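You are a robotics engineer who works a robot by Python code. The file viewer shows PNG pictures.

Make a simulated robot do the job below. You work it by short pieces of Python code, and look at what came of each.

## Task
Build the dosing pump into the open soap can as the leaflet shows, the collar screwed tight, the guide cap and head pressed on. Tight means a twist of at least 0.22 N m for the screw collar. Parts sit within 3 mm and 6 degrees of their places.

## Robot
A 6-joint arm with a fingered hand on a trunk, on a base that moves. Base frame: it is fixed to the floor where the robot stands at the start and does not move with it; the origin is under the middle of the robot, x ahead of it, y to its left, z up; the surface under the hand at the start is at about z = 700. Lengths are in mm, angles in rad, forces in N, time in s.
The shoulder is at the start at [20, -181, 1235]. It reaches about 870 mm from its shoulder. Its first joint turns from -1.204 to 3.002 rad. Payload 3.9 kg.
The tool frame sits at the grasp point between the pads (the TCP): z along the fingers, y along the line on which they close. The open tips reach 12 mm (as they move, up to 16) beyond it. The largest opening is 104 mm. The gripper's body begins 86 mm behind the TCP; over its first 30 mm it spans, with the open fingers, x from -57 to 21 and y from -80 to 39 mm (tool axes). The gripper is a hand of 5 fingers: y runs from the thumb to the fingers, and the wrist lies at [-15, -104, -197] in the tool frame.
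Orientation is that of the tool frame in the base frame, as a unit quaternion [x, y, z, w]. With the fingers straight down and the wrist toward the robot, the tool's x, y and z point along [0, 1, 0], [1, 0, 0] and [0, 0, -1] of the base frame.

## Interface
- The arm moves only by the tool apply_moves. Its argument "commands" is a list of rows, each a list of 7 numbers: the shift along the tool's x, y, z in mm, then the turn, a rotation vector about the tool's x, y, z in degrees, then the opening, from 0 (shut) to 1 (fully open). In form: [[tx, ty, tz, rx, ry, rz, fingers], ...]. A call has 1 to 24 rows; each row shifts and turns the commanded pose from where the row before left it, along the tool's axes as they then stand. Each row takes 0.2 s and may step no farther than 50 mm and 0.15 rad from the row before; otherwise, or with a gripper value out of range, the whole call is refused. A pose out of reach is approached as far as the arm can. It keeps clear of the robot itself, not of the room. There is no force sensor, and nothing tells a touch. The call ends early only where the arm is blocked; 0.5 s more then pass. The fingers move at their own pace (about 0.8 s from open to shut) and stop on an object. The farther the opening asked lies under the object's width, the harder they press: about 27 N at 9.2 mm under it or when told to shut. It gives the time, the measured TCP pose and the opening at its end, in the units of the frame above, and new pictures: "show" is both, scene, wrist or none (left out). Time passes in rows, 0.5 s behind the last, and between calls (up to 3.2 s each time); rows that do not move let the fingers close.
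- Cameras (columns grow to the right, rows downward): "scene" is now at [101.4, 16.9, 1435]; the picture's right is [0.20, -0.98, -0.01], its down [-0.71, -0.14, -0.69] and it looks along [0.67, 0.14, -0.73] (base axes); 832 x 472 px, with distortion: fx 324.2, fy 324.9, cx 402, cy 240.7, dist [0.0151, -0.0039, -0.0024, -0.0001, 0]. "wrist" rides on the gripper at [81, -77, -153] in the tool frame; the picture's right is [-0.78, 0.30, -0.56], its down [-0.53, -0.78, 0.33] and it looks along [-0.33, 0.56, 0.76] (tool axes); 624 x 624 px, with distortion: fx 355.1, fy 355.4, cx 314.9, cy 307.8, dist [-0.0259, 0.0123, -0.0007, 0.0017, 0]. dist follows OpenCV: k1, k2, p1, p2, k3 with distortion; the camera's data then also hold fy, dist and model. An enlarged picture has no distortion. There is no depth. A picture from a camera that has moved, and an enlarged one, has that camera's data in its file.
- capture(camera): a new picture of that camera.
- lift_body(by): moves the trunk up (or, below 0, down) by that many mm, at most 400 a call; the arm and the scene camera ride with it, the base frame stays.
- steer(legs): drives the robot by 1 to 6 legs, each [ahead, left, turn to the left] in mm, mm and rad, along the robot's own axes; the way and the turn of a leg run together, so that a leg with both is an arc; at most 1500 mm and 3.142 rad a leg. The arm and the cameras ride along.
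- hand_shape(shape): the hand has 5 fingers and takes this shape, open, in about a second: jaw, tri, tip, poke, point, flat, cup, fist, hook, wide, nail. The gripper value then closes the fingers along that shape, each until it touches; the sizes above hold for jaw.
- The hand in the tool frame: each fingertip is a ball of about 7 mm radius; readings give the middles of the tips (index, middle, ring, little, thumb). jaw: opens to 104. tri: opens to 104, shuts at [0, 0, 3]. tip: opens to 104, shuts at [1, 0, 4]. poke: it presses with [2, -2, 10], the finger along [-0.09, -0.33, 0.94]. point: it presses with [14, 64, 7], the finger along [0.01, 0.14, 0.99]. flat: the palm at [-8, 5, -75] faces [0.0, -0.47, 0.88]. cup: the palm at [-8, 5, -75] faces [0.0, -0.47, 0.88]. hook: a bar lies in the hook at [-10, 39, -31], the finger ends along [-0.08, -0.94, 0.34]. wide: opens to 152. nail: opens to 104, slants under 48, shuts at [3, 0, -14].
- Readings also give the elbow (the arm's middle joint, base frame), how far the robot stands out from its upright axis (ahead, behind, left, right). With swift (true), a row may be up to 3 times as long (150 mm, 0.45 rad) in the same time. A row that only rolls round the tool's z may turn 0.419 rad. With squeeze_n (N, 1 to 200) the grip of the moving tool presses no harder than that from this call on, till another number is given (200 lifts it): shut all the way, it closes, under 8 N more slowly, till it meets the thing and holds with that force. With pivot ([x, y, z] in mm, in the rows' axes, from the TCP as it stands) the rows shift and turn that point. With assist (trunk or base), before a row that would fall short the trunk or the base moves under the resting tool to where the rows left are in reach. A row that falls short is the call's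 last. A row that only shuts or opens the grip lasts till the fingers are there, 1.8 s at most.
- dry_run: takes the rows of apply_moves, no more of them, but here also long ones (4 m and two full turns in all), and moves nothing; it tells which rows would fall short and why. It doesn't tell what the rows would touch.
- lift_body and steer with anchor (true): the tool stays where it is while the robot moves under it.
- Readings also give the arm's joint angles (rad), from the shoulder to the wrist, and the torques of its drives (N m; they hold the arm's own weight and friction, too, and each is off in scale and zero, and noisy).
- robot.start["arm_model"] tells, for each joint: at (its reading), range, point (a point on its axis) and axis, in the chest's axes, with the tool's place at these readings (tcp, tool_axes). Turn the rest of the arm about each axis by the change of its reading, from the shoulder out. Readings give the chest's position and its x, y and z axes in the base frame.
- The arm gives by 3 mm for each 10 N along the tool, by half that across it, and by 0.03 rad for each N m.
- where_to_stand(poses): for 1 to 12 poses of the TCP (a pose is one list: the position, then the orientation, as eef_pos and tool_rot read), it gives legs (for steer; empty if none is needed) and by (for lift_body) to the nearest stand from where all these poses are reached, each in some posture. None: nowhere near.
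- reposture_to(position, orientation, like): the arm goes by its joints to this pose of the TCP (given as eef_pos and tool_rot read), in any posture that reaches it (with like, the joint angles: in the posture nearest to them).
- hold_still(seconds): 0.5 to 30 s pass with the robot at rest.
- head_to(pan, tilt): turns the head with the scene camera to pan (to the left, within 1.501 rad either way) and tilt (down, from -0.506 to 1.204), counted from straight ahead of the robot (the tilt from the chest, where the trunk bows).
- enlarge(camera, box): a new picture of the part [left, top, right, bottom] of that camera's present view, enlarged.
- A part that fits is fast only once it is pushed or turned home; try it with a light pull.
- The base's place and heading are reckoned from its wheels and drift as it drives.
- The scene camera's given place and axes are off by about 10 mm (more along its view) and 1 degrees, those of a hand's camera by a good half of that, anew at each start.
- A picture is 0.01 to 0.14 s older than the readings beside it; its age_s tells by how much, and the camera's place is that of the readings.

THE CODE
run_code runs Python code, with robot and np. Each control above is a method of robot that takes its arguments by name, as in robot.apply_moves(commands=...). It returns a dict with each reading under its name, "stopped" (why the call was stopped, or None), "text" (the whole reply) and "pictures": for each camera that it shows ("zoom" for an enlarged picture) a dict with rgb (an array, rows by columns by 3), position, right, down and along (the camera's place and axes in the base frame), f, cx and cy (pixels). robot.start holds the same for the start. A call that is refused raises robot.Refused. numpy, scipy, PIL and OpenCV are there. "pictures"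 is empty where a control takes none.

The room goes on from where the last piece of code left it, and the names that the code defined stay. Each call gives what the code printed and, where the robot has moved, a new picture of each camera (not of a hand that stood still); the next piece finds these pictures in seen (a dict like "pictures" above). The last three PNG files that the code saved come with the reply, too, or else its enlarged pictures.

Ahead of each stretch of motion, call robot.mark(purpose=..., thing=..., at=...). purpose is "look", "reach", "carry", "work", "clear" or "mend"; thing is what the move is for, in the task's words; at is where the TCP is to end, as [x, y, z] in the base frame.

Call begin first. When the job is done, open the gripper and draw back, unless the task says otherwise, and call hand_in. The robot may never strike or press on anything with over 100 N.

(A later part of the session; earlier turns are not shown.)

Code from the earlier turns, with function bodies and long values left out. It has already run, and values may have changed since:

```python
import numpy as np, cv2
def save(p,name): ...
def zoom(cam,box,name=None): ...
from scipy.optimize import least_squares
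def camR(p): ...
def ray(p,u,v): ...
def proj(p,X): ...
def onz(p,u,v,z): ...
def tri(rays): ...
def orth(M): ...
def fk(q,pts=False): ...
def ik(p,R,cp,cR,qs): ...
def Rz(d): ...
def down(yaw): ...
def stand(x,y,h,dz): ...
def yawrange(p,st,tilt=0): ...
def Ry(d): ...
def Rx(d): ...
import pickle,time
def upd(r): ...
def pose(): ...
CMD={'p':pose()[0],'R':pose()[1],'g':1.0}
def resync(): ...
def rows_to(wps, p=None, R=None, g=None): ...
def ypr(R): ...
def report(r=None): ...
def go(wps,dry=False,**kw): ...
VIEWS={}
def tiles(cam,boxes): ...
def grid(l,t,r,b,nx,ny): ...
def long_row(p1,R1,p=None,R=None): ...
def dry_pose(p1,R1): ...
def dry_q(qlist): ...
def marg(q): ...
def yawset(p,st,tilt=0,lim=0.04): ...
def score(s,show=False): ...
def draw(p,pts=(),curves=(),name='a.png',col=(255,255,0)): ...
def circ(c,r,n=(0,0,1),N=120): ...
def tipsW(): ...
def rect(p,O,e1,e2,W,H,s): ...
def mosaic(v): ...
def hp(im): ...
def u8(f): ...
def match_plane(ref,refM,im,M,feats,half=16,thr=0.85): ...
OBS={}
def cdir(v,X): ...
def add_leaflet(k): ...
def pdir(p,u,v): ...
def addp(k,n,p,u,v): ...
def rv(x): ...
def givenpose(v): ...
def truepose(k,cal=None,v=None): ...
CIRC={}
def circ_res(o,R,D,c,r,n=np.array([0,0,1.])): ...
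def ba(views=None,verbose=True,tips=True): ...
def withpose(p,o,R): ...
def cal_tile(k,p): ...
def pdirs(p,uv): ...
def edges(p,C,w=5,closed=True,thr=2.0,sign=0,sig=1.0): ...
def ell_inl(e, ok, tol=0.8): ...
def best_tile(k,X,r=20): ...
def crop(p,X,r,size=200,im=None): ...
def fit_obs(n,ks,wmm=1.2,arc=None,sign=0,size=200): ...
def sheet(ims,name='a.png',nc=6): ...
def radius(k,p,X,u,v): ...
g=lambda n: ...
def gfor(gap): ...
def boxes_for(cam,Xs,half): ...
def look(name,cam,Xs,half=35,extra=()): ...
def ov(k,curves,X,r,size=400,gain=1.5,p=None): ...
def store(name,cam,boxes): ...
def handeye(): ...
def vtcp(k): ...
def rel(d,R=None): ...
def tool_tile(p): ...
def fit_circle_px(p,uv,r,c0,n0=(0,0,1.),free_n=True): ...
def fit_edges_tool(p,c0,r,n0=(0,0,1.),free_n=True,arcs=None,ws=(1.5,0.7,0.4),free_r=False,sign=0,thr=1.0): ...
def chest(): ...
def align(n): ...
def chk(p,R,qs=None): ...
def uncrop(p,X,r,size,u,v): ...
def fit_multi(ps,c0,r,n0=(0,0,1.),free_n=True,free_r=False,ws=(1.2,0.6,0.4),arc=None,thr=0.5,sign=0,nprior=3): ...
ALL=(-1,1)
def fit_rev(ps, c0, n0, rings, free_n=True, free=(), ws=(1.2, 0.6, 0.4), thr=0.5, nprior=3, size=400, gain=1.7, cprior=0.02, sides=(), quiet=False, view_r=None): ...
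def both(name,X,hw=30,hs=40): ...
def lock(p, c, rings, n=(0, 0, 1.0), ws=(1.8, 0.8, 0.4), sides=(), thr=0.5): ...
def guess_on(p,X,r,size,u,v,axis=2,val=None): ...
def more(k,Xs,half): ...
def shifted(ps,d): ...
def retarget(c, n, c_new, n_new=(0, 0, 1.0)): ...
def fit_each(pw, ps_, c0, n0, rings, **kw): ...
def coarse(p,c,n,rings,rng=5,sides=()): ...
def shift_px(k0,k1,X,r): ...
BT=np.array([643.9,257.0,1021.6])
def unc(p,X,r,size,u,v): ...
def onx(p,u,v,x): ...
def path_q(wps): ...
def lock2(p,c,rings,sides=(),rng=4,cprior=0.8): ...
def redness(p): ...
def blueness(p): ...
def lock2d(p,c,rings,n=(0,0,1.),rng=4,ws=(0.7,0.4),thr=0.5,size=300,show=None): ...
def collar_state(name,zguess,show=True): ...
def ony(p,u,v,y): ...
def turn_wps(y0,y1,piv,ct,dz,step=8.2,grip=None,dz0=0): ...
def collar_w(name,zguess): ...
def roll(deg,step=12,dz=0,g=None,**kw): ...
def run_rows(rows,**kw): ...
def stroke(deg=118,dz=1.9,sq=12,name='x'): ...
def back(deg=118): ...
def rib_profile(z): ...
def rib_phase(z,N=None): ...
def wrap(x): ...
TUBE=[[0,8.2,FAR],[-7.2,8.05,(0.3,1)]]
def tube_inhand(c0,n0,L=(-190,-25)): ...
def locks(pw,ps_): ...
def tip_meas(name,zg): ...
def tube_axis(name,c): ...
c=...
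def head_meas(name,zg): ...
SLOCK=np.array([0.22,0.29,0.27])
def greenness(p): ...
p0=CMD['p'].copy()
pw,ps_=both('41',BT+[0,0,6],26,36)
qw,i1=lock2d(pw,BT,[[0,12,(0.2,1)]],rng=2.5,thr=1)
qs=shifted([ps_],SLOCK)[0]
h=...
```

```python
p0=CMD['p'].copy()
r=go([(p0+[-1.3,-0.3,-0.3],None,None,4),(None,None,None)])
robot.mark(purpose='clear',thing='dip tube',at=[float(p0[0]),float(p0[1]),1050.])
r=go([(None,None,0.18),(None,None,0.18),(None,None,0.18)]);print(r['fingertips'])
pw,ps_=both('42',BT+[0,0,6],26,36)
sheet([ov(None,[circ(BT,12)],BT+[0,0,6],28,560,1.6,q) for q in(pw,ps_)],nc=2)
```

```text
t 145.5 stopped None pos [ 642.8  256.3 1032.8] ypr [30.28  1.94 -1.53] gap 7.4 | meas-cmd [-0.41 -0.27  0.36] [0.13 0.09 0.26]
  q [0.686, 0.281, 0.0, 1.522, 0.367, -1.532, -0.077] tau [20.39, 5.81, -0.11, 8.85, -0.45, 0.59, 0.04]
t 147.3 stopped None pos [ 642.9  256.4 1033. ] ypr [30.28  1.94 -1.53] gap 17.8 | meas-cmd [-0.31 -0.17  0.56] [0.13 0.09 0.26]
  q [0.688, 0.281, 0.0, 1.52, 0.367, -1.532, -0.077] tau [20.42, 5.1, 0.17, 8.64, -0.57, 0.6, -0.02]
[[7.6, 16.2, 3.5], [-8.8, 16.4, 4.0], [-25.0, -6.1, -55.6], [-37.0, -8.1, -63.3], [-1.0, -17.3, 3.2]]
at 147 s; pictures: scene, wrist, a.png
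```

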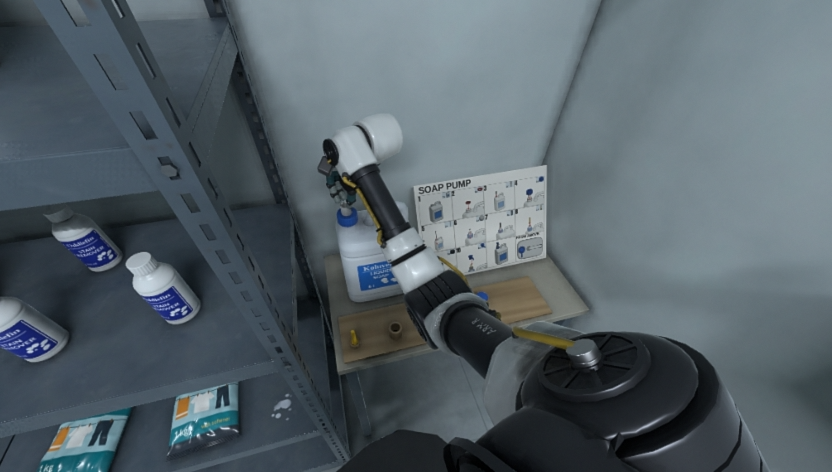

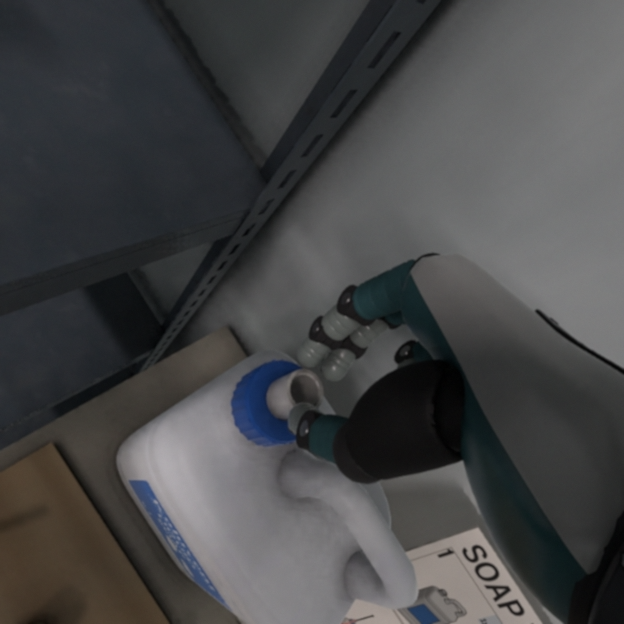

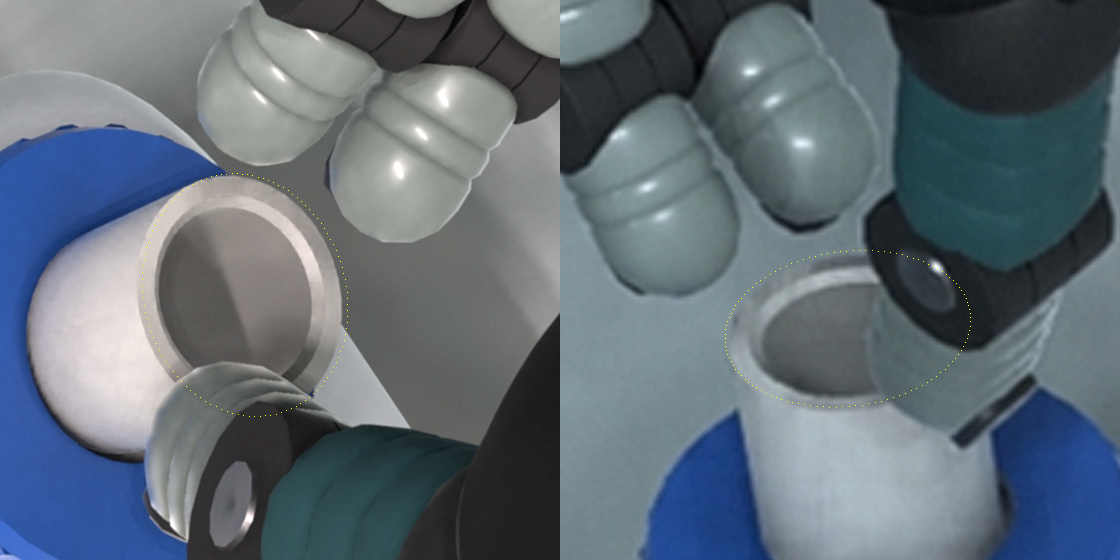

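```python
def fit_ball(ps,c0,r0,ws=(1.5,0.7,0.4),free_r=True,thr=0.5,size=300,cprior=0.02,gain=1.8):
    c=np.array(c0,float);r=r0
    for wmm in ws:
        obs=[]
        for p in ps:
            o=p['position'];e,ok=edges(p,circ(c,r,c-o,72),max(2,wmm*p['f']/np.linalg.norm(c-o)),thr=thr);obs.append((o,pdirs(p,e[ok])@camR(p).T,p['f'],e[ok]))
        res=lambda x:[(np.linalg.norm(np.cross(D,x[:3]-o),axis=1)-(x[3] if free_r else r0))*f/np.linalg.norm(x[:3]-o) for o,D,f,_ in obs]
        s=least_squares(lambda x:np.r_[np.concatenate(res(x)),(x[:3]-c0)*cprior,(x[3]-r0)*0.02],np.r_[c,r],loss='cauchy',f_scale=0.7);c=s.x[:3];r=s.x[3] if free_r else r0
    ims=[]
    for p,ob,e in zip(ps,obs,res(s.x)):
        im=ov(None,[circ(c,r,c-p['position'],60)],c,r*3,size,gain,p);_,M=crop(p,c,r*3,size)
        for q,ee in zip(ob[3]@M[:,:2].T+M[:,2],e): cv2.circle(im,(int(round(q[0])),int(round(q[1]))),1,(0,255,0) if abs(ee)<1.2 else (255,0,255),-1)
        ims.append(im)
    print('ball',c,'r',round(r,2));return c,r,ims
BL_=g('ball').copy()
ims=[]
for k in('w34','s35','w3','s0'):
    c_,r_,im=fit_ball([best_tile(k,BL_,6)],BL_,5.6,cprior=0.5);ims+=im
sheet(ims,nc=4)
Rl=down(-20)
wpA=[((642,245,1052),down(18),None,25),((640,150,1066),down(-42),0.24,40,8.3)]
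wpB=[((590,70,990),down(-32),None,45),((535,25,850),down(-22),None,45),(BL_+[0,0,32],Rl,0.26,40)]
print(path_q(wpA+wpB)[:,[0,1,2,4,7,9,10]])
```

```text
ball [518.65  17.8  715.34] r 5.89
ball [518.5   18.45 715.16] r 5.4
ball [518.3   18.64 714.71] r 5.87
ball [518.65  18.52 715.31] r 5.16
[[ 642.61  250.78 1042.22    0.26   -1.56    0.      0.45]
 [ 642.    245.   1052.      0.24   -1.59    0.      0.41]
 [ 641.75  233.12 1053.75    0.23   -1.6     0.      0.4 ]
 [ 641.5   221.25 1055.5     0.22   -1.62    0.      0.39]
 [ 641.25  209.38 1057.25    0.22   -1.64    0.      0.37]
 [ 641.    197.5  1059.      0.22   -1.66    0.      0.35]
 [ 640.75  185.62 1060.75    0.21   -1.69    0.      0.32]
 [ 640.5   173.75 1062.5     0.21   -1.72    0.      0.29]
 [ 640.25  161.88 1064.25    0.21   -1.75    0.      0.26]
 [ 640.    150.   1066.      0.22   -1.78    0.      0.23]
 [ 623.33  123.33 1040.67    0.3    -1.77    0.      0.24]
 [ 606.67   96.67 1015.33    0.39   -1.73    0.      0.28]
 [ 590.     70.    990.      0.49   -1.67    0.      0.34]
 [ 576.25   58.75  955.      0.53   -1.57    0.      0.44]
 [ 562.5    47.5   920.      0.57   -1.46    0.      0.55]
 [ 548.75   36.25  885.      0.59   -1.34    0.      0.58]
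 [ 535.     25.    850.      0.59   -1.21    0.      0.57]
 [ 529.45   22.74  815.71    0.55   -1.1     0.      0.53]
 [ 523.89   20.49  781.42    0.5    -1.      0.      0.48]
 [ 518.34   18.23  747.13    0.46   -0.89    0.      0.44]]
at 147 s; pictures: a.png
```

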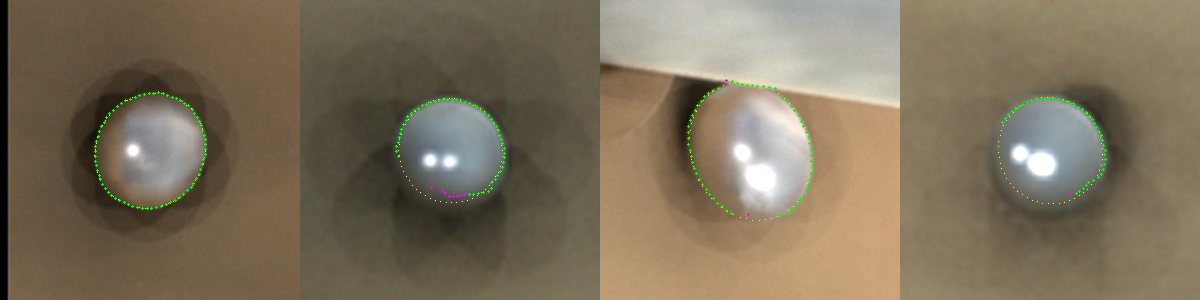

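```python
Rl=down(-41)
robot.mark(purpose='reach',thing='steel ball',at=[518,18,720])
r=go(wpA)
v=look('w43','wrist',[BT+[0,0,-20]],[20]);pw=cal_tile('w43',v['tiles'][0]);print('camera',pw['position']-BT)
sheet([ov(None,[circ(BT,12),circ(BT-[0,0,80],8.2)],BT+[0,0,-20],22,624,2.6,pw)],nc=1)
```

```text
t 149.7 stopped None pos [ 638.7  150.3 1066.1] ypr [-42.2    0.24   0.27] gap 22.9 | meas-cmd [-1.3  0.3  0.1] [ 0.36  0.04 -0.2 ]
  q [0.768, 0.22, 0.0, 1.393, -0.396, -1.796, 0.88] tau [21.72, 4.64, 0.04, 7.61, -1.25, 0.24, -0.06]
camera [  0.29   3.29 199.93]
at 150 s; pictures: scene, wrist, a.png
```

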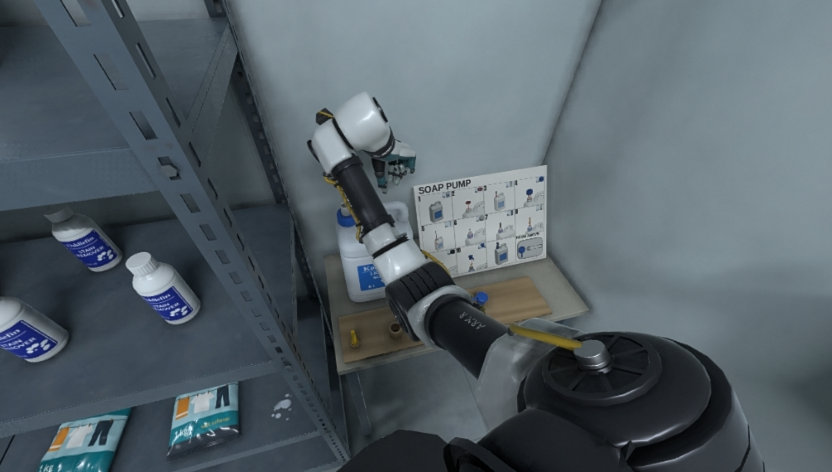

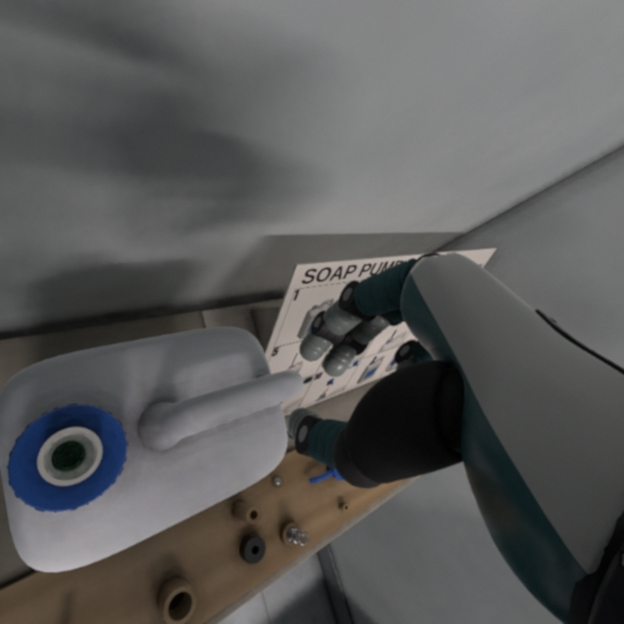

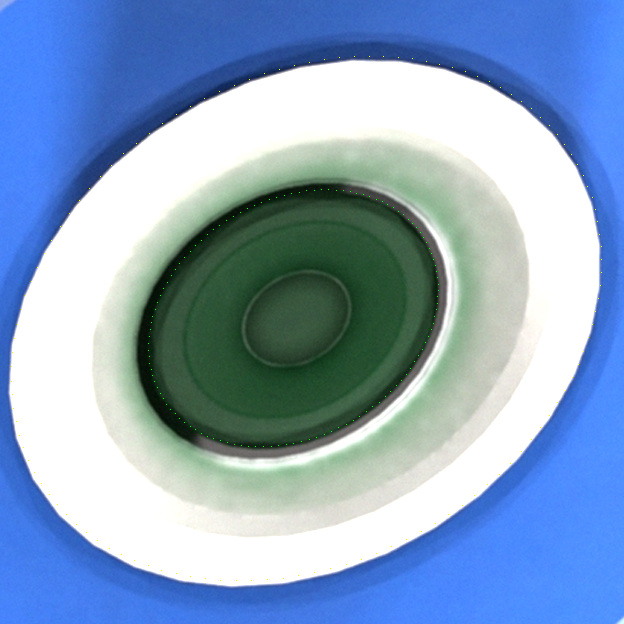

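```python
more('w43',[np.array([644,170,1000.])],[75])
BL_=np.array([518.5,18.3,715.4])
wpB=[((590,65,995),Rl,None,45),((535,25,850),Rl,None,45),(BL_+[0,0,28]-[-0.5,1.5,0],Rl,0.25,36)]
print(robot.dry_run(commands=rows_to(wpB)[0])['text'][:60])
r=go(wpB);print(r['fingertips'])
v=look('w44','wrist',[BL_],[22]);pw=cal_tile('w44',v['tiles'][0])
cb_,rb,ims=fit_ball([pw],coarse(pw,BL_,BL_-pw['position'],[[0,6,ALL]]),5.95,cprior=1.0,size=600,ws=(0.8,0.4))
p,R=vtcp('w44');print('in tool',R.T@(cb_-p));sheet(ims,nc=1)
```

```text
every row is in reach
fingertips at the last pose, as now be
t 153.2 stopped None pos [519.2  18.6 742.7] ypr [-41.07   0.25   0.27] gap 24.1 | meas-cmd [ 0.2  1.8 -0.7] [ 0.36  0.04 -0.07]
  q [0.026, 0.375, 0.0, 1.314, -0.244, -1.084, 1.278] tau [10.1, 9.33, 0.17, 7.98, -1.37, 0.18, -0.1]
[[9.0, 20.0, 3.9], [-8.4, 19.7, 3.7], [-25.3, -7.0, -54.7], [-35.9, -8.7, -62.2], [-1.4, -20.8, 3.4]]
code54:8: RuntimeWarning: invalid value encountered in divide
  h=o-cc;h-=n*(h@n);h/=np.linalg.norm(h);a=(C-cc)@h/r;m=(a>=arc[0])&(a<=arc[1]);U.append(uv[m]);N.append(nn[m])
ball [524.67  21.45 714.4 ] r 5.96
in tool [ 5.69  1.75 28.55]
at 153 s; pictures: scene, wrist, a.png
```

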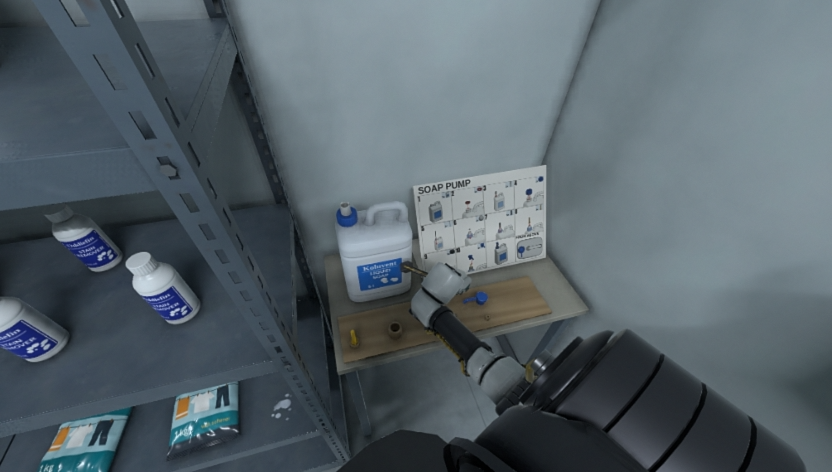

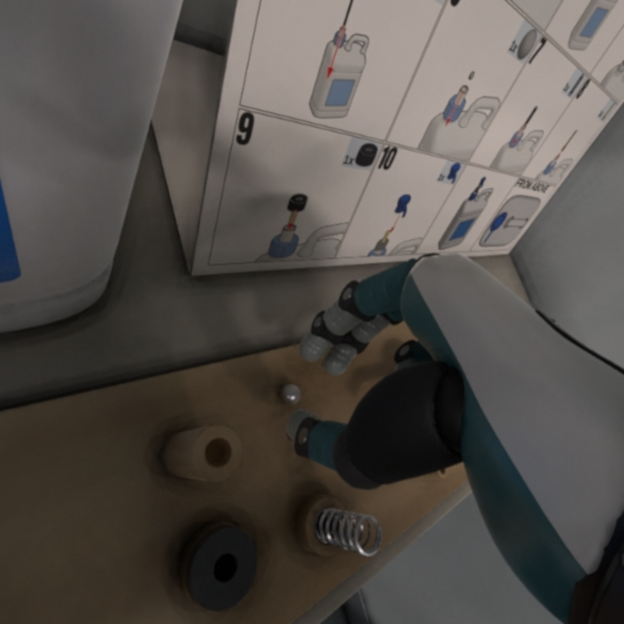

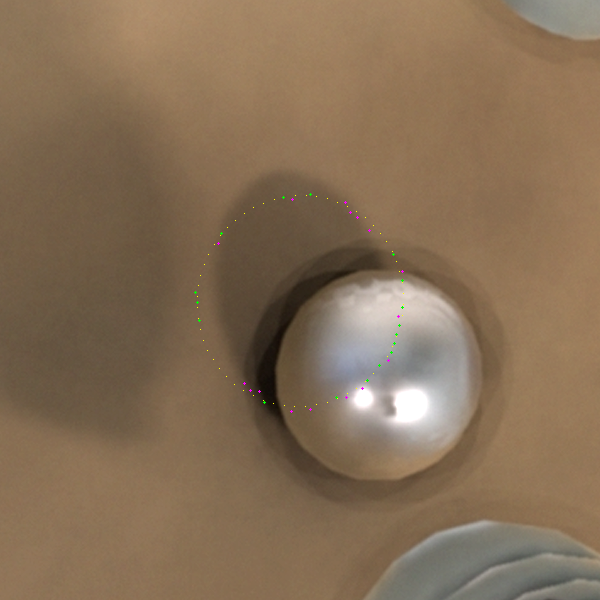

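```python
more('w44',[g('cap'),np.array([445,20,745.]),np.array([640,-30,780.])],[32,40,80])
VIEWS['w44']['tiles']+=tiles('wrist',[[400,60,624,284]])
add_leaflet('w44');add_leaflet('w34')
ims=fit_obs('capI',['w44','w34'],1.5,sign=1)
o,d=unc(pw,cb_,5.96*3,600,379,375);c0=o+d*(715.4-o[2])/d[2]
cb_,rb,i2=fit_ball([pw],c0,5.95,cprior=1.0,size=200,ws=(0.6,0.3))
OBS.setdefault('w44',{})[('P','ball')]=pdir(pw,*proj(pw,cb_)[0])
q34=best_tile('w34',BL_,6);c34,_,i3=fit_ball([q34],BL_,5.95,cprior=1.0,size=200);OBS['w34'][('P','ball')]=pdir(q34,*proj(q34,c34)[0])
t=time.time();ba();print(time.time()-t)
p,R=vtcp('w44');print('vtcp',p,'ball in tool',R.T@(g('ball')-p));sheet(ims+i2+i3,nc=4)
```

```text
w44 36
w34 19
ball [519.36  18.29 715.39] r 5.92
ball [518.62  17.88 715.54] r 5.89
w0 [ 0.31 -0.31  0.49 -0.07  0.02 -0.  ]  pts rms 0.13
s0 [-0.25  0.17  0.14 -0.01  0.01  0.  ]  pts rms 0.35 neckI 0.4 gasO 0.2 bodyO 0.2 capI 0.3
s1 [-0.11 -0.21  0.06 -0.01 -0.   -0.03]  pts rms 0.16 neckI 0.2 gasO 0.1 bodyO 0.1 capI 0.2
w1 [ 0.05  0.35 -0.25 -0.02  0.02  0.03]  pts rms 0.15
w2 [-0.52  0.22  0.02  0.03 -0.03 -0.03]  pts rms 0.19 gasO 0.2 bodyO 0.3 capI 0.5
s2 [ 0.03 -0.01 -0.04 -0.   -0.01  0.  ]  pts rms 0.14
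w3 [-0.06 -0.33  0.22  0.01  0.   -0.01]  pts rms 0.27 neckI 0.1 gasO 0.2 bodyO 0.4 capI 0.2
s3 [ 0.1  -0.07 -0.06 -0.   -0.01  0.  ]  pts rms 0.14 neckI 0.2 capI 0.4
w4 [ 0.84 -0.29 -0.31 -0.02  0.    0.03]  gasO 0.2 bodyO 0.5
w7 [ 0.33 -0.03 -0.28 -0.03 -0.02  0.02]  pts rms 0.20 neckI 0.4
s7 [ 0.23 -0.26 -0.02  0.01 -0.01  0.02]  pts rms 0.16 neckI 0.2 bodyO 0.2 capI 0.4
w34 [-0.25  0.35  0.1   0.04 -0.   -0.03]  pts rms 0.56 capI 0.9
w44 [-0.7   0.42 -0.08  0.04 -0.02 -0.03]  pts rms 0.19 capI 0.5
tip [-0.23  0.02  0.01]
tip [ 0.2  -0.25 -0.02]
tip [-0.41 -0.33  0.14]
wrist [-0.39 -7.23  0.15 -0.12 -0.01 -0.19] +- [0.32 0.31 0.78 0.06 0.06 0.07]
scene [  2.93   1.17 -11.72   0.32   0.25   0.32] +- [0.8  0.84 0.89 0.06 0.07 0.07]
drift [ 3.05 -0.34  0.88]
ball [518.65  17.96 714.06] +- [0.54 0.62 1.13]
head [497.29 -84.4  734.78] +- [0.67 0.74 1.26]
gasket [502.68 240.71 716.07] +- [0.67 0.54 1.68]
body [454.98 180.84 803.66] +- [0.5  0.56 1.09]
piston [453.67 291.06 771.46] +- [0.55 0.45 1.39]
cap [456.85  78.5  724.1 ] +- [0.65 0.7  1.45]
tube [506.66  81.55 938.16] +- [0.61 0.67 1.01]
bodyO [455.06 181.17 804.46  12.01] +- [0.46 0.41 0.85 0.03]
capI [456.63  78.7  724.23   5.3 ] +- [0.48 0.46 0.9  0.02]
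gasO [502.76 240.64 717.35  18.98] +- [0.52 0.43 0.95 0.05]
neckI [643.83 255.83 987.39  17.12] +- [0.57 0.45 0.77 0.04]
17.660988569259644
vtcp [518.92  18.67 742.78] ball in tool [-0.85  0.37 28.71]
at 153 s; pictures: a.png
```

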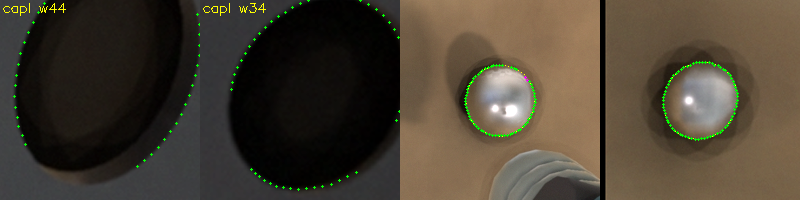

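```python
BT=BT+[0.36,-0.23,-0.18];NK=CIRC['neckI'][:3].copy()
bt=R.T@(np.r_[g('ball')[:2],714.3]-p);d=bt-[-0.3,1.3,5.2];print(d)
r=go([(rel([d[0],d[1],d[2]-7]),None,None,17),(rel(d),None,None,4)])
def ball_inhand(c0,size=560):
    z=tool_tile(zoom('wrist',[260,335,364,439]))
    c,_,im=fit_ball([z],c0,5.93,ws=(2.0,1.0,0.4),free_r=False,size=size,cprior=0.4,thr=0.8,gain=2.0);return c,im,z
c_,i1,z=ball_inhand([-0.3,1.3,5.2]);sheet(i1,nc=1);print(r['fingertips'])
```

```text
[-0.55 -0.93 23.28]
t 154.9 stopped None pos [516.7  19.4 719.9] ypr [-40.97   0.46   0.17] gap 27.4 | meas-cmd [-1.24  2.41 -0.22] [ 0.46 -0.17  0.03]
  q [0.047, 0.353, 0.0, 1.213, -0.279, -1.004, 1.302] tau [8.76, 8.92, -0.26, 6.16, -0.76, -0.15, -0.11]
ball [0.74 0.93 4.68] r 5.93
[[8.5, 19.8, 2.9], [-8.4, 19.7, 3.7], [-25.3, -7.0, -54.7], [-35.9, -8.7, -62.2], [-0.3, -20.8, 2.5]]
at 155 s; pictures: scene, wrist, a.png
```

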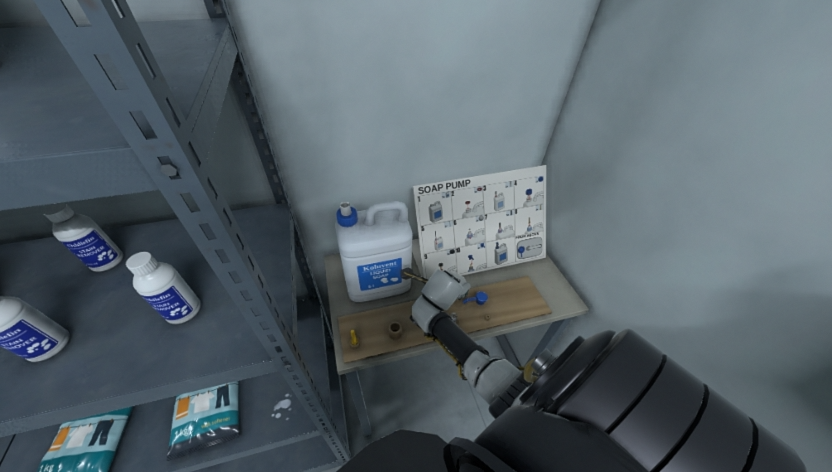

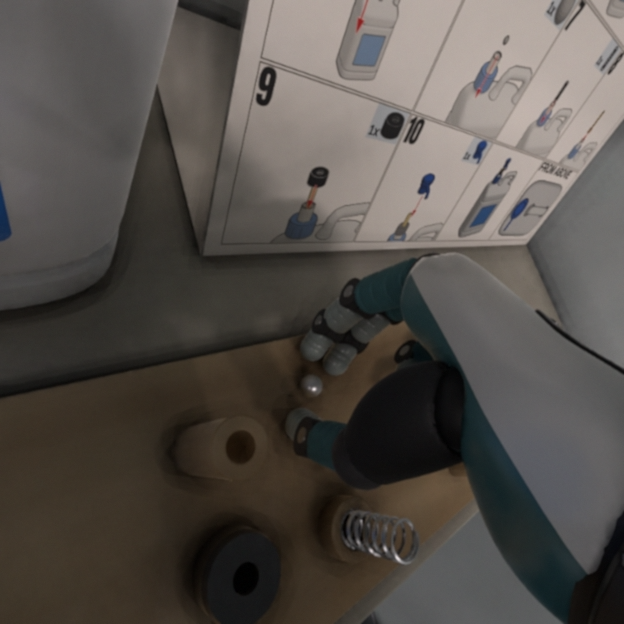

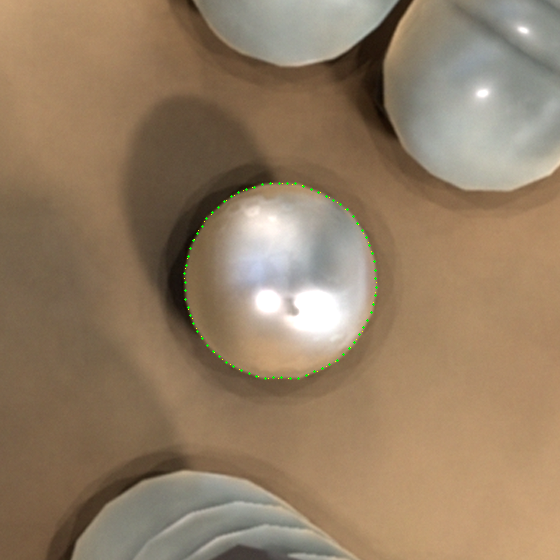

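```python
r=go([(rel([0.8,0,-0.6]),None,None,4),(None,None,0.0)],squeeze_n=3);print(r['fingertips'])
c_,i1,z=ball_inhand([0,0.8,5]);sheet([np.clip(z['rgb']*2.2,0,255).astype(np.uint8),cv2.resize(i1[0],(624,624))],nc=2)
```

```text
t 155.8 stopped None pos [516.8  19.6 720.2] ypr [-40.97   0.26   0.01] gap 9.1 | meas-cmd [-1.66  2.   -0.52] [ 0.2  -0.16  0.03]
  q [0.045, 0.351, 0.0, 1.215, -0.284, -1.005, 1.306] tau [8.51, 8.02, 0.43, 6.83, -0.86, 0.02, -0.08]
[[9.1, 10.2, 3.6], [-7.9, 10.1, 4.5], [-25.3, -7.0, -54.7], [-35.9, -8.7, -62.2], [0.1, -13.1, 3.2]]
ball [ 0.1  -0.31  4.75] r 5.93
at 156 s; pictures: scene, wrist, a.png
```

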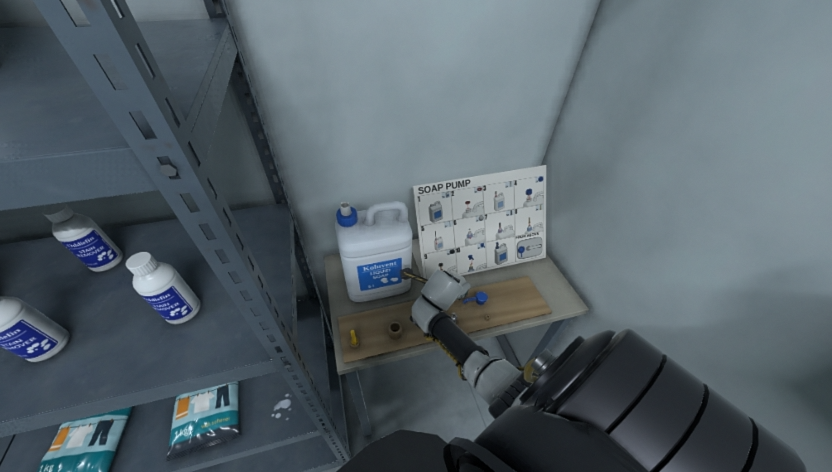

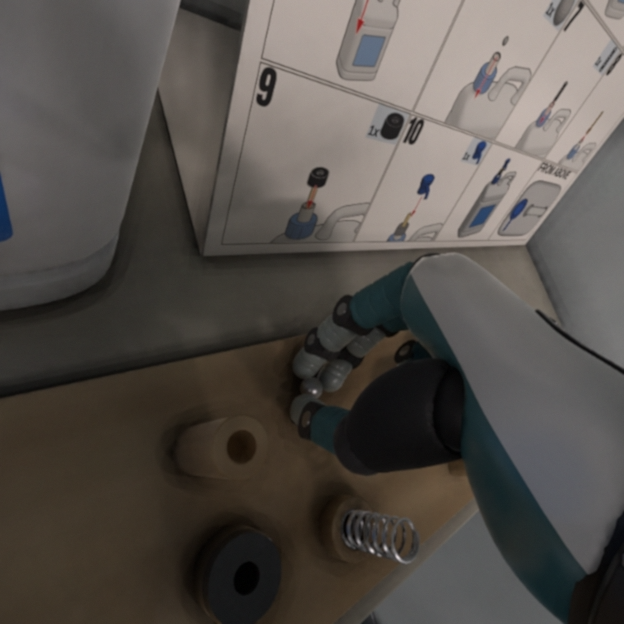

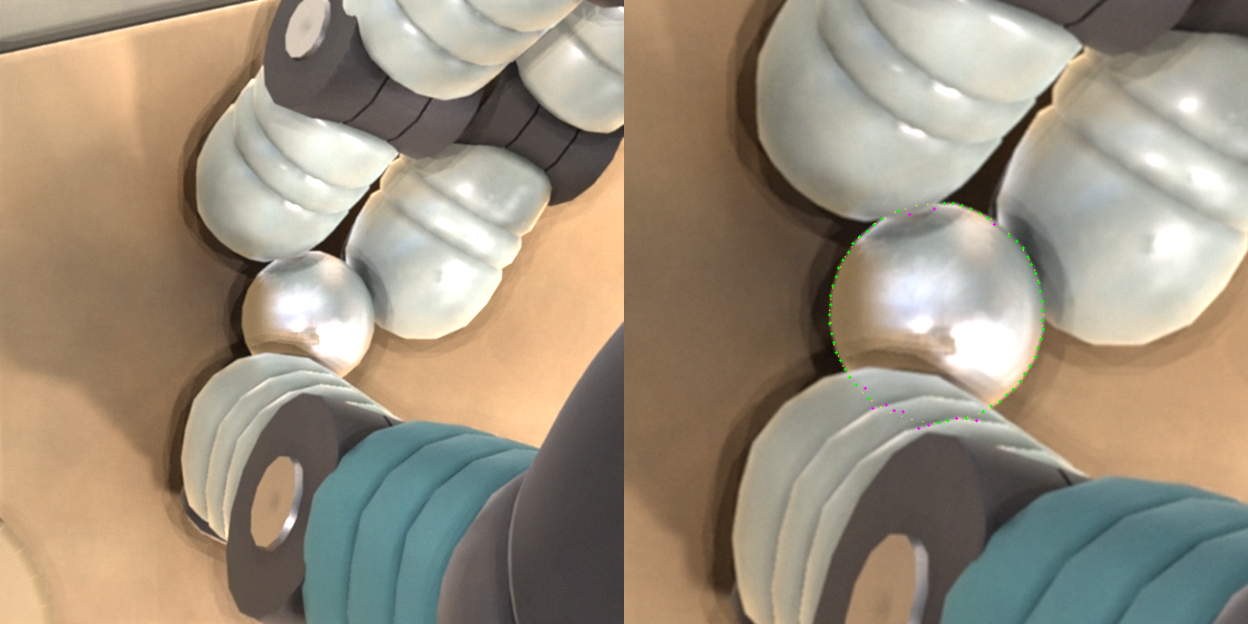

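```python
robot.mark(purpose='carry',thing='steel ball into the pump body',at=[644,257,1034])
p0=CMD['p'].copy()
r=go([(None,None,0.0),(None,None,0.0),(None,None,0.0),(p0+[0,0,12],None,None,4)]);print(r['fingertips'])
c_,i1,z=ball_inhand(c_);sheet([np.clip(z['rgb']*2.2,0,255).astype(np.uint8),cv2.resize(i1[0],(624,624))],nc=2)
```

```text
t 157.5 stopped None pos [517.3  19.6 733. ] ypr [-40.97   0.3    0.11] gap 6.4 | meas-cmd [-1.16  2.    0.28] [ 0.3  -0.11  0.03]
  q [0.031, 0.363, 0.0, 1.272, -0.264, -1.047, 1.292] tau [9.3, 9.95, 0.15, 7.94, -1.19, -0.02, -0.04]
[[8.9, 7.5, 4.2], [-8.4, 7.7, 3.8], [-24.4, -5.4, -60.3], [-36.9, -6.5, -67.3], [-0.4, -11.4, 3.2]]
ball [-1.51  0.61  6.21] r 5.93
at 158 s; pictures: scene, wrist, a.png
```

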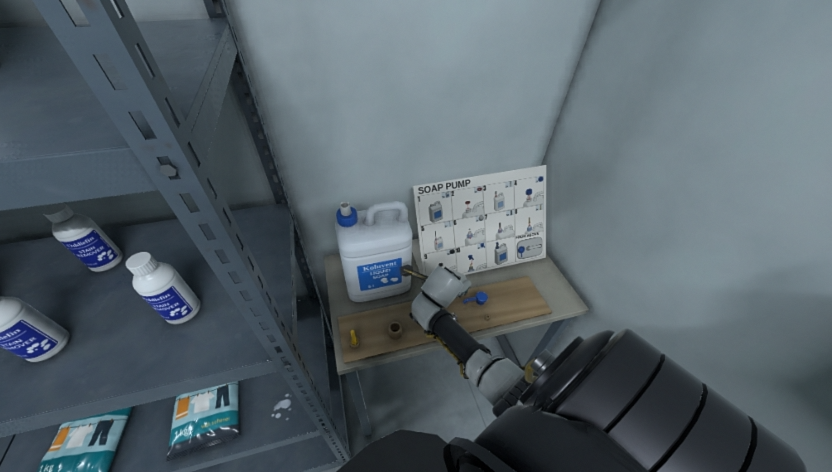

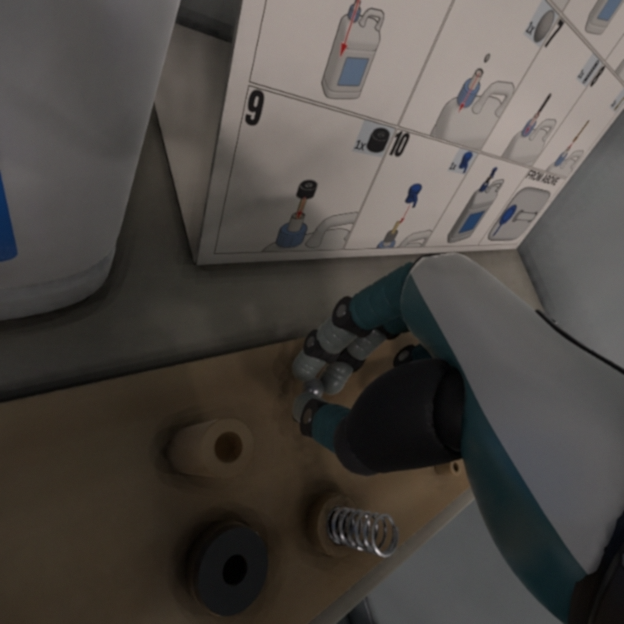

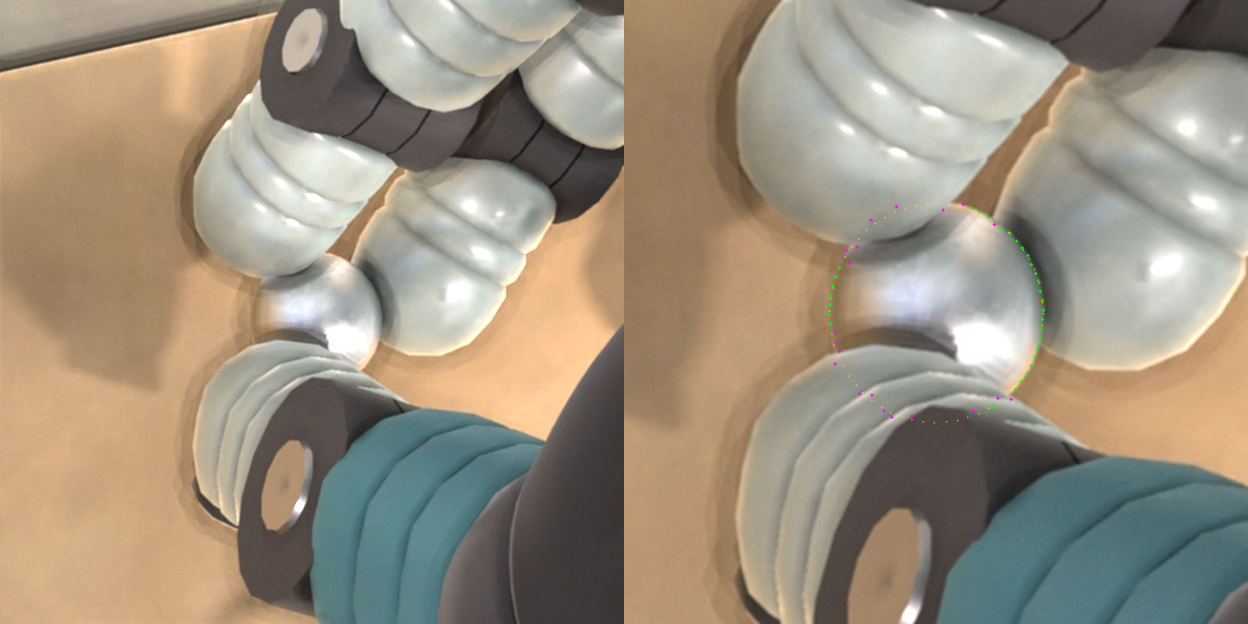

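```python
zA=z
r=upd(robot.hold_still(seconds=1.0));report();print(r['fingertips'])
c2_,i1,zB=ball_inhand(c_);print(proj(zA,c_),proj(zB,c2_))
sheet([np.clip(x['rgb'][160:460,160:460]*2.2,0,255).astype(np.uint8).repeat(2,0).repeat(2,1) for x in(zA,zB)],nc=2)
```

```text
t 158.5 stopped None pos [517.4  19.5 732.9] ypr [-41.07   0.2    0.16] gap 6.8 | meas-cmd [-1.06  1.9   0.18] [ 0.26 -0.01 -0.07]
  q [0.031, 0.363, 0.0, 1.271, -0.264, -1.047, 1.292] tau [9.73, 9.25, -0.16, 7.93, -1.28, 0.06, 0.0]
[[8.8, 7.1, 2.9], [-8.4, 7.7, 3.8], [-24.7, -5.5, -61.0], [-36.9, -6.5, -67.3], [-0.1, -12.0, 1.9]]
ball [-1.77  0.82  6.66] r 5.93
[[315.53 319.66]] [[315.78 319.66]]
at 159 s; pictures: scene, wrist, a.png
```

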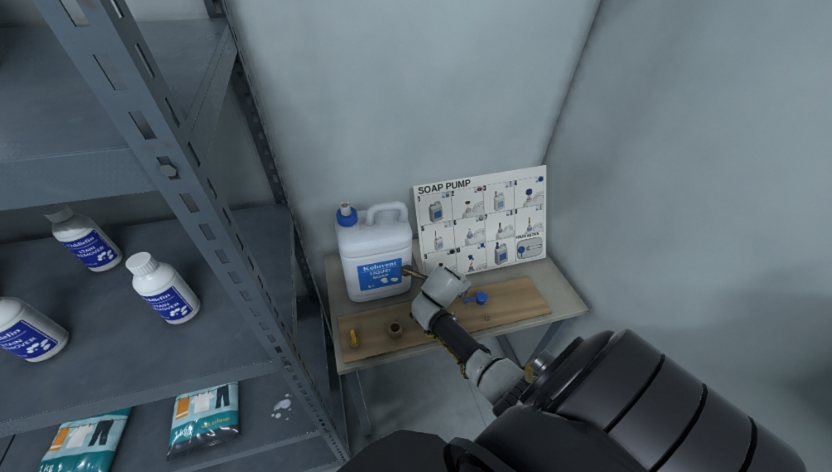

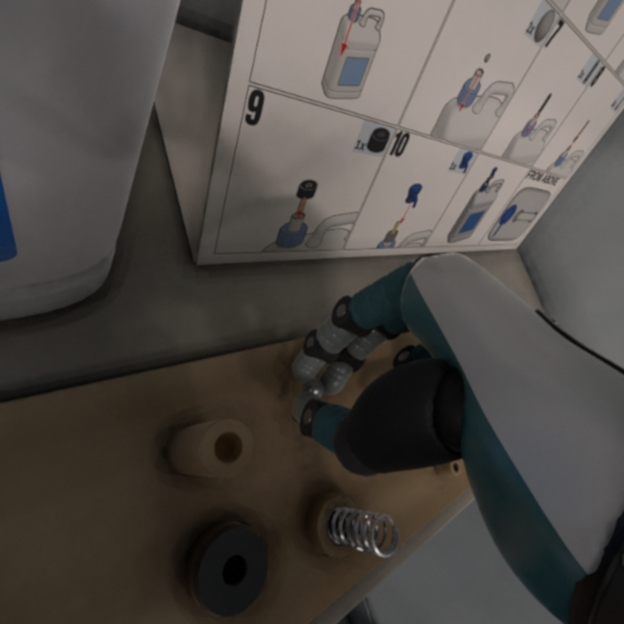

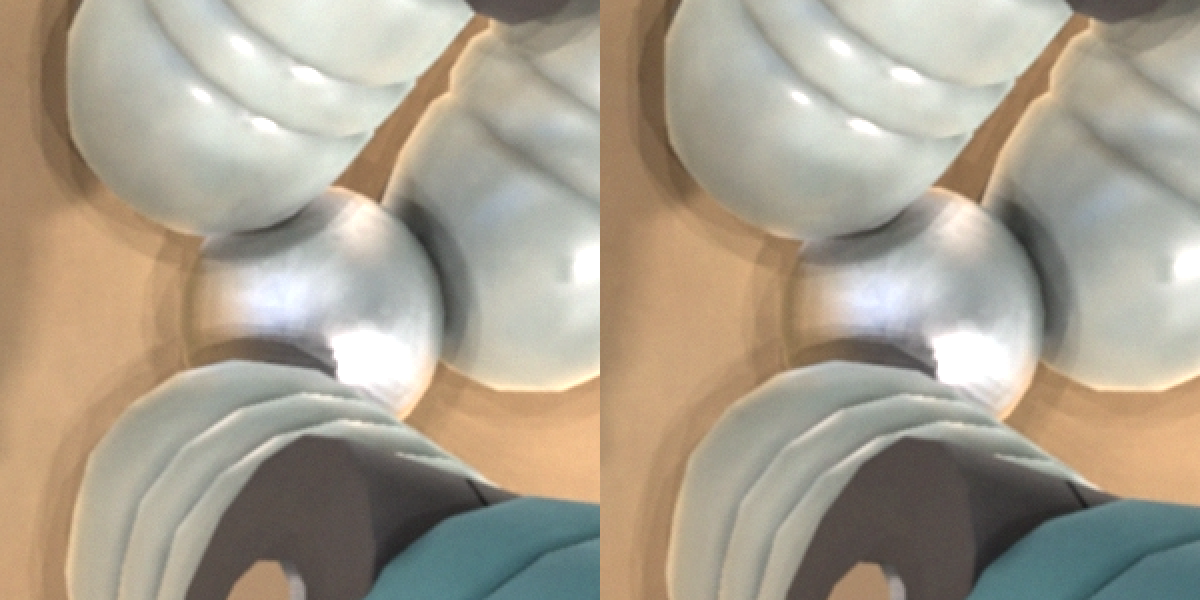

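```python
bc=np.array([-0.8,0,5.3]);Rp=down(15)
p0=CMD['p'].copy()
tgt=BT+[0,0,20]-Rp@bc-np.array([-0.8,0.8,0.5])
wp=[(p0+[2,1,20],None,None,20),((535,28,860),down(-36),None,36),((585,66,1000),down(-22),None,40),((628,160,1056),down(-4),None,38),(tgt+[-2,-18,6],down(12),None,30),(tgt,Rp,None,20)]
Q=path_q(wp);print(len(Q),Q[:,4].max(),Q[:,9].max(),Q[:,10].min())
txt=robot.dry_run(commands=rows_to(wp)[0])['text'];print(txt[:50])
if 'every row' in txt:
    r=go(wp);print(r['fingertips'])
    pw,ps_=both('45',BT+[0,0,6],28,36)
    qw,i1=lock2d(pw,BT,[[0,12,ALL]],rng=3,thr=1)
    c2_,i2,z=ball_inhand(c_);p,R=vtcp('w45');bw=p+R@bc+(qw['position']-pw['position']);print('ball-BT',bw-BT)
    sheet([ov(None,[circ(BT,12),circ(bw,5.95,bw-q['position'])],BT+[0,0,6],28,560,1.6,q) for q in(qw,shifted([ps_],SLOCK)[0])],nc=2)
```

```text
18 0.5840752868703474 4.029327592168651e-12 0.3400454568016744
every row is in reach
fingertips at the last pose,
t 163.2 stopped None pos [ 642.6  257.6 1046.7] ypr [14.7   0.14 -0.18] gap 6.8 | meas-cmd [-2.25  0.86  0.48] [ 0.18 -0.14 -0.3 ]
  q [0.717, 0.187, 0.0, 1.515, 0.082, -1.581, 0.126] tau [21.04, 4.88, 0.02, 8.73, -0.64, 0.46, -0.02]
[[8.8, 7.1, 2.9], [-8.4, 7.7, 3.8], [-24.7, -5.5, -61.0], [-36.9, -6.5, -67.3], [-0.1, -12.0, 1.9]]
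lock [ 0.83 -0.97  0.77] inl 63 / 80
ball [-0.64  0.05  4.86] r 5.93
ball-BT [ 0.18 -0.72 20.4 ]
at 163 s; pictures: scene, wrist, a.png
```

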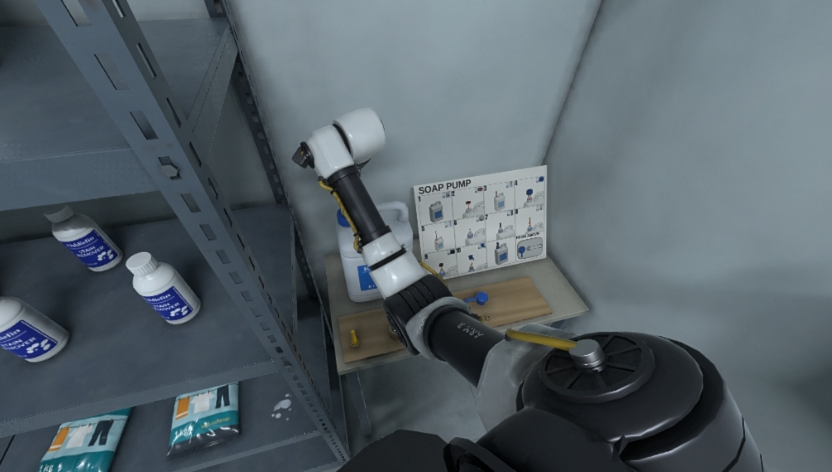

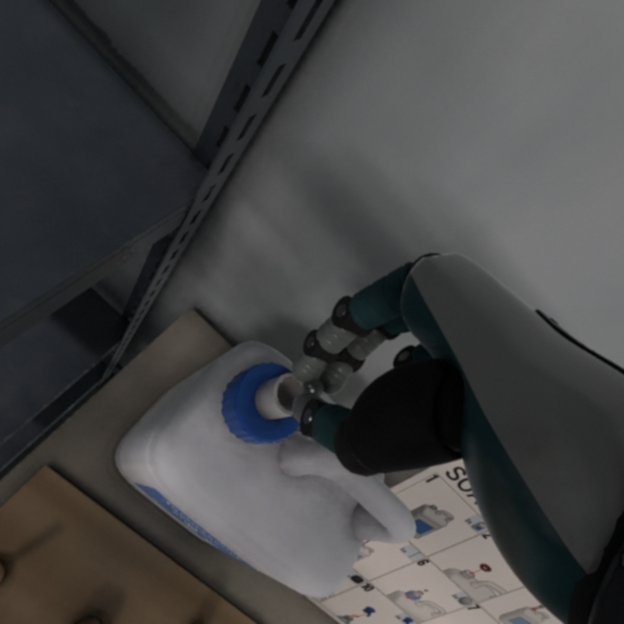

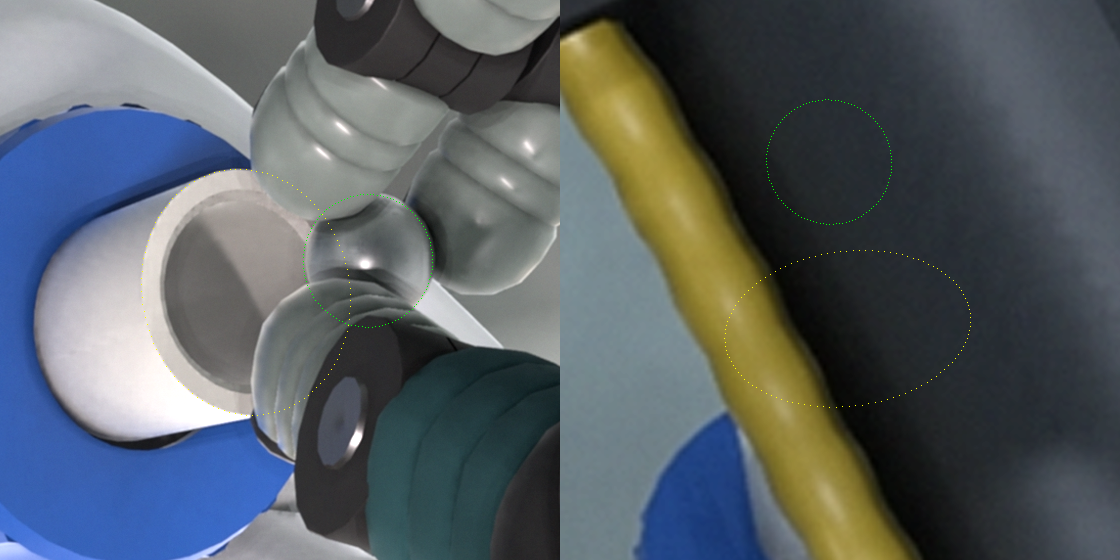

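```python
p0=CMD['p'].copy()
r=go([(p0+[-0.2,0.7,-12.8],None,None,6.5),(None,None,None)])
robot.mark(purpose='clear',thing='steel ball',at=[float(p0[0]),float(p0[1]),1050.])
r=go([(None,None,0.16),(None,None,0.16),(None,None,0.16)]);print(r['fingertips'])
v=look('w46','wrist',[BT+[0,0,6]],[30]);save(v['tiles'][0],'b.png')
SP=np.array([445,20,760.])
pp=[best_tile(k,SP,12) for k in('w44','w34','s35','w3','s0')]
sheet([ov(None,[circ(SP,8),circ(SP-[0,0,35],13)],SP-[0,0,20],42,400,1.8,p) for p in pp],nc=3)
```

```text
t 164.0 stopped None pos [ 643.2  259.1 1035. ] ypr [14.7   0.14 -0.18] gap 6.8 | meas-cmd [-1.45  1.66  1.58] [ 0.18 -0.14 -0.3 ]
  q [0.698, 0.18, 0.0, 1.504, 0.077, -1.552, 0.127] tau [20.46, 3.75, -0.09, 8.24, -0.8, 0.6, -0.05]
t 165.4 stopped None pos [ 643.1  259.  1034.9] ypr [14.7   0.14 -0.18] gap 18.2 | meas-cmd [-1.55  1.56  1.48] [ 0.18 -0.14 -0.3 ]
  q [0.698, 0.18, 0.0, 1.504, 0.077, -1.552, 0.127] tau [20.69, 4.2, 0.25, 8.62, -0.77, 0.58, -0.01]
[[9.6, 15.4, 3.9], [-9.3, 15.2, 3.8], [-24.5, -6.9, -55.8], [-35.9, -8.0, -62.8], [0.0, -16.0, 2.6]]
at 165 s; pictures: scene, wrist, b.png, a.png
```

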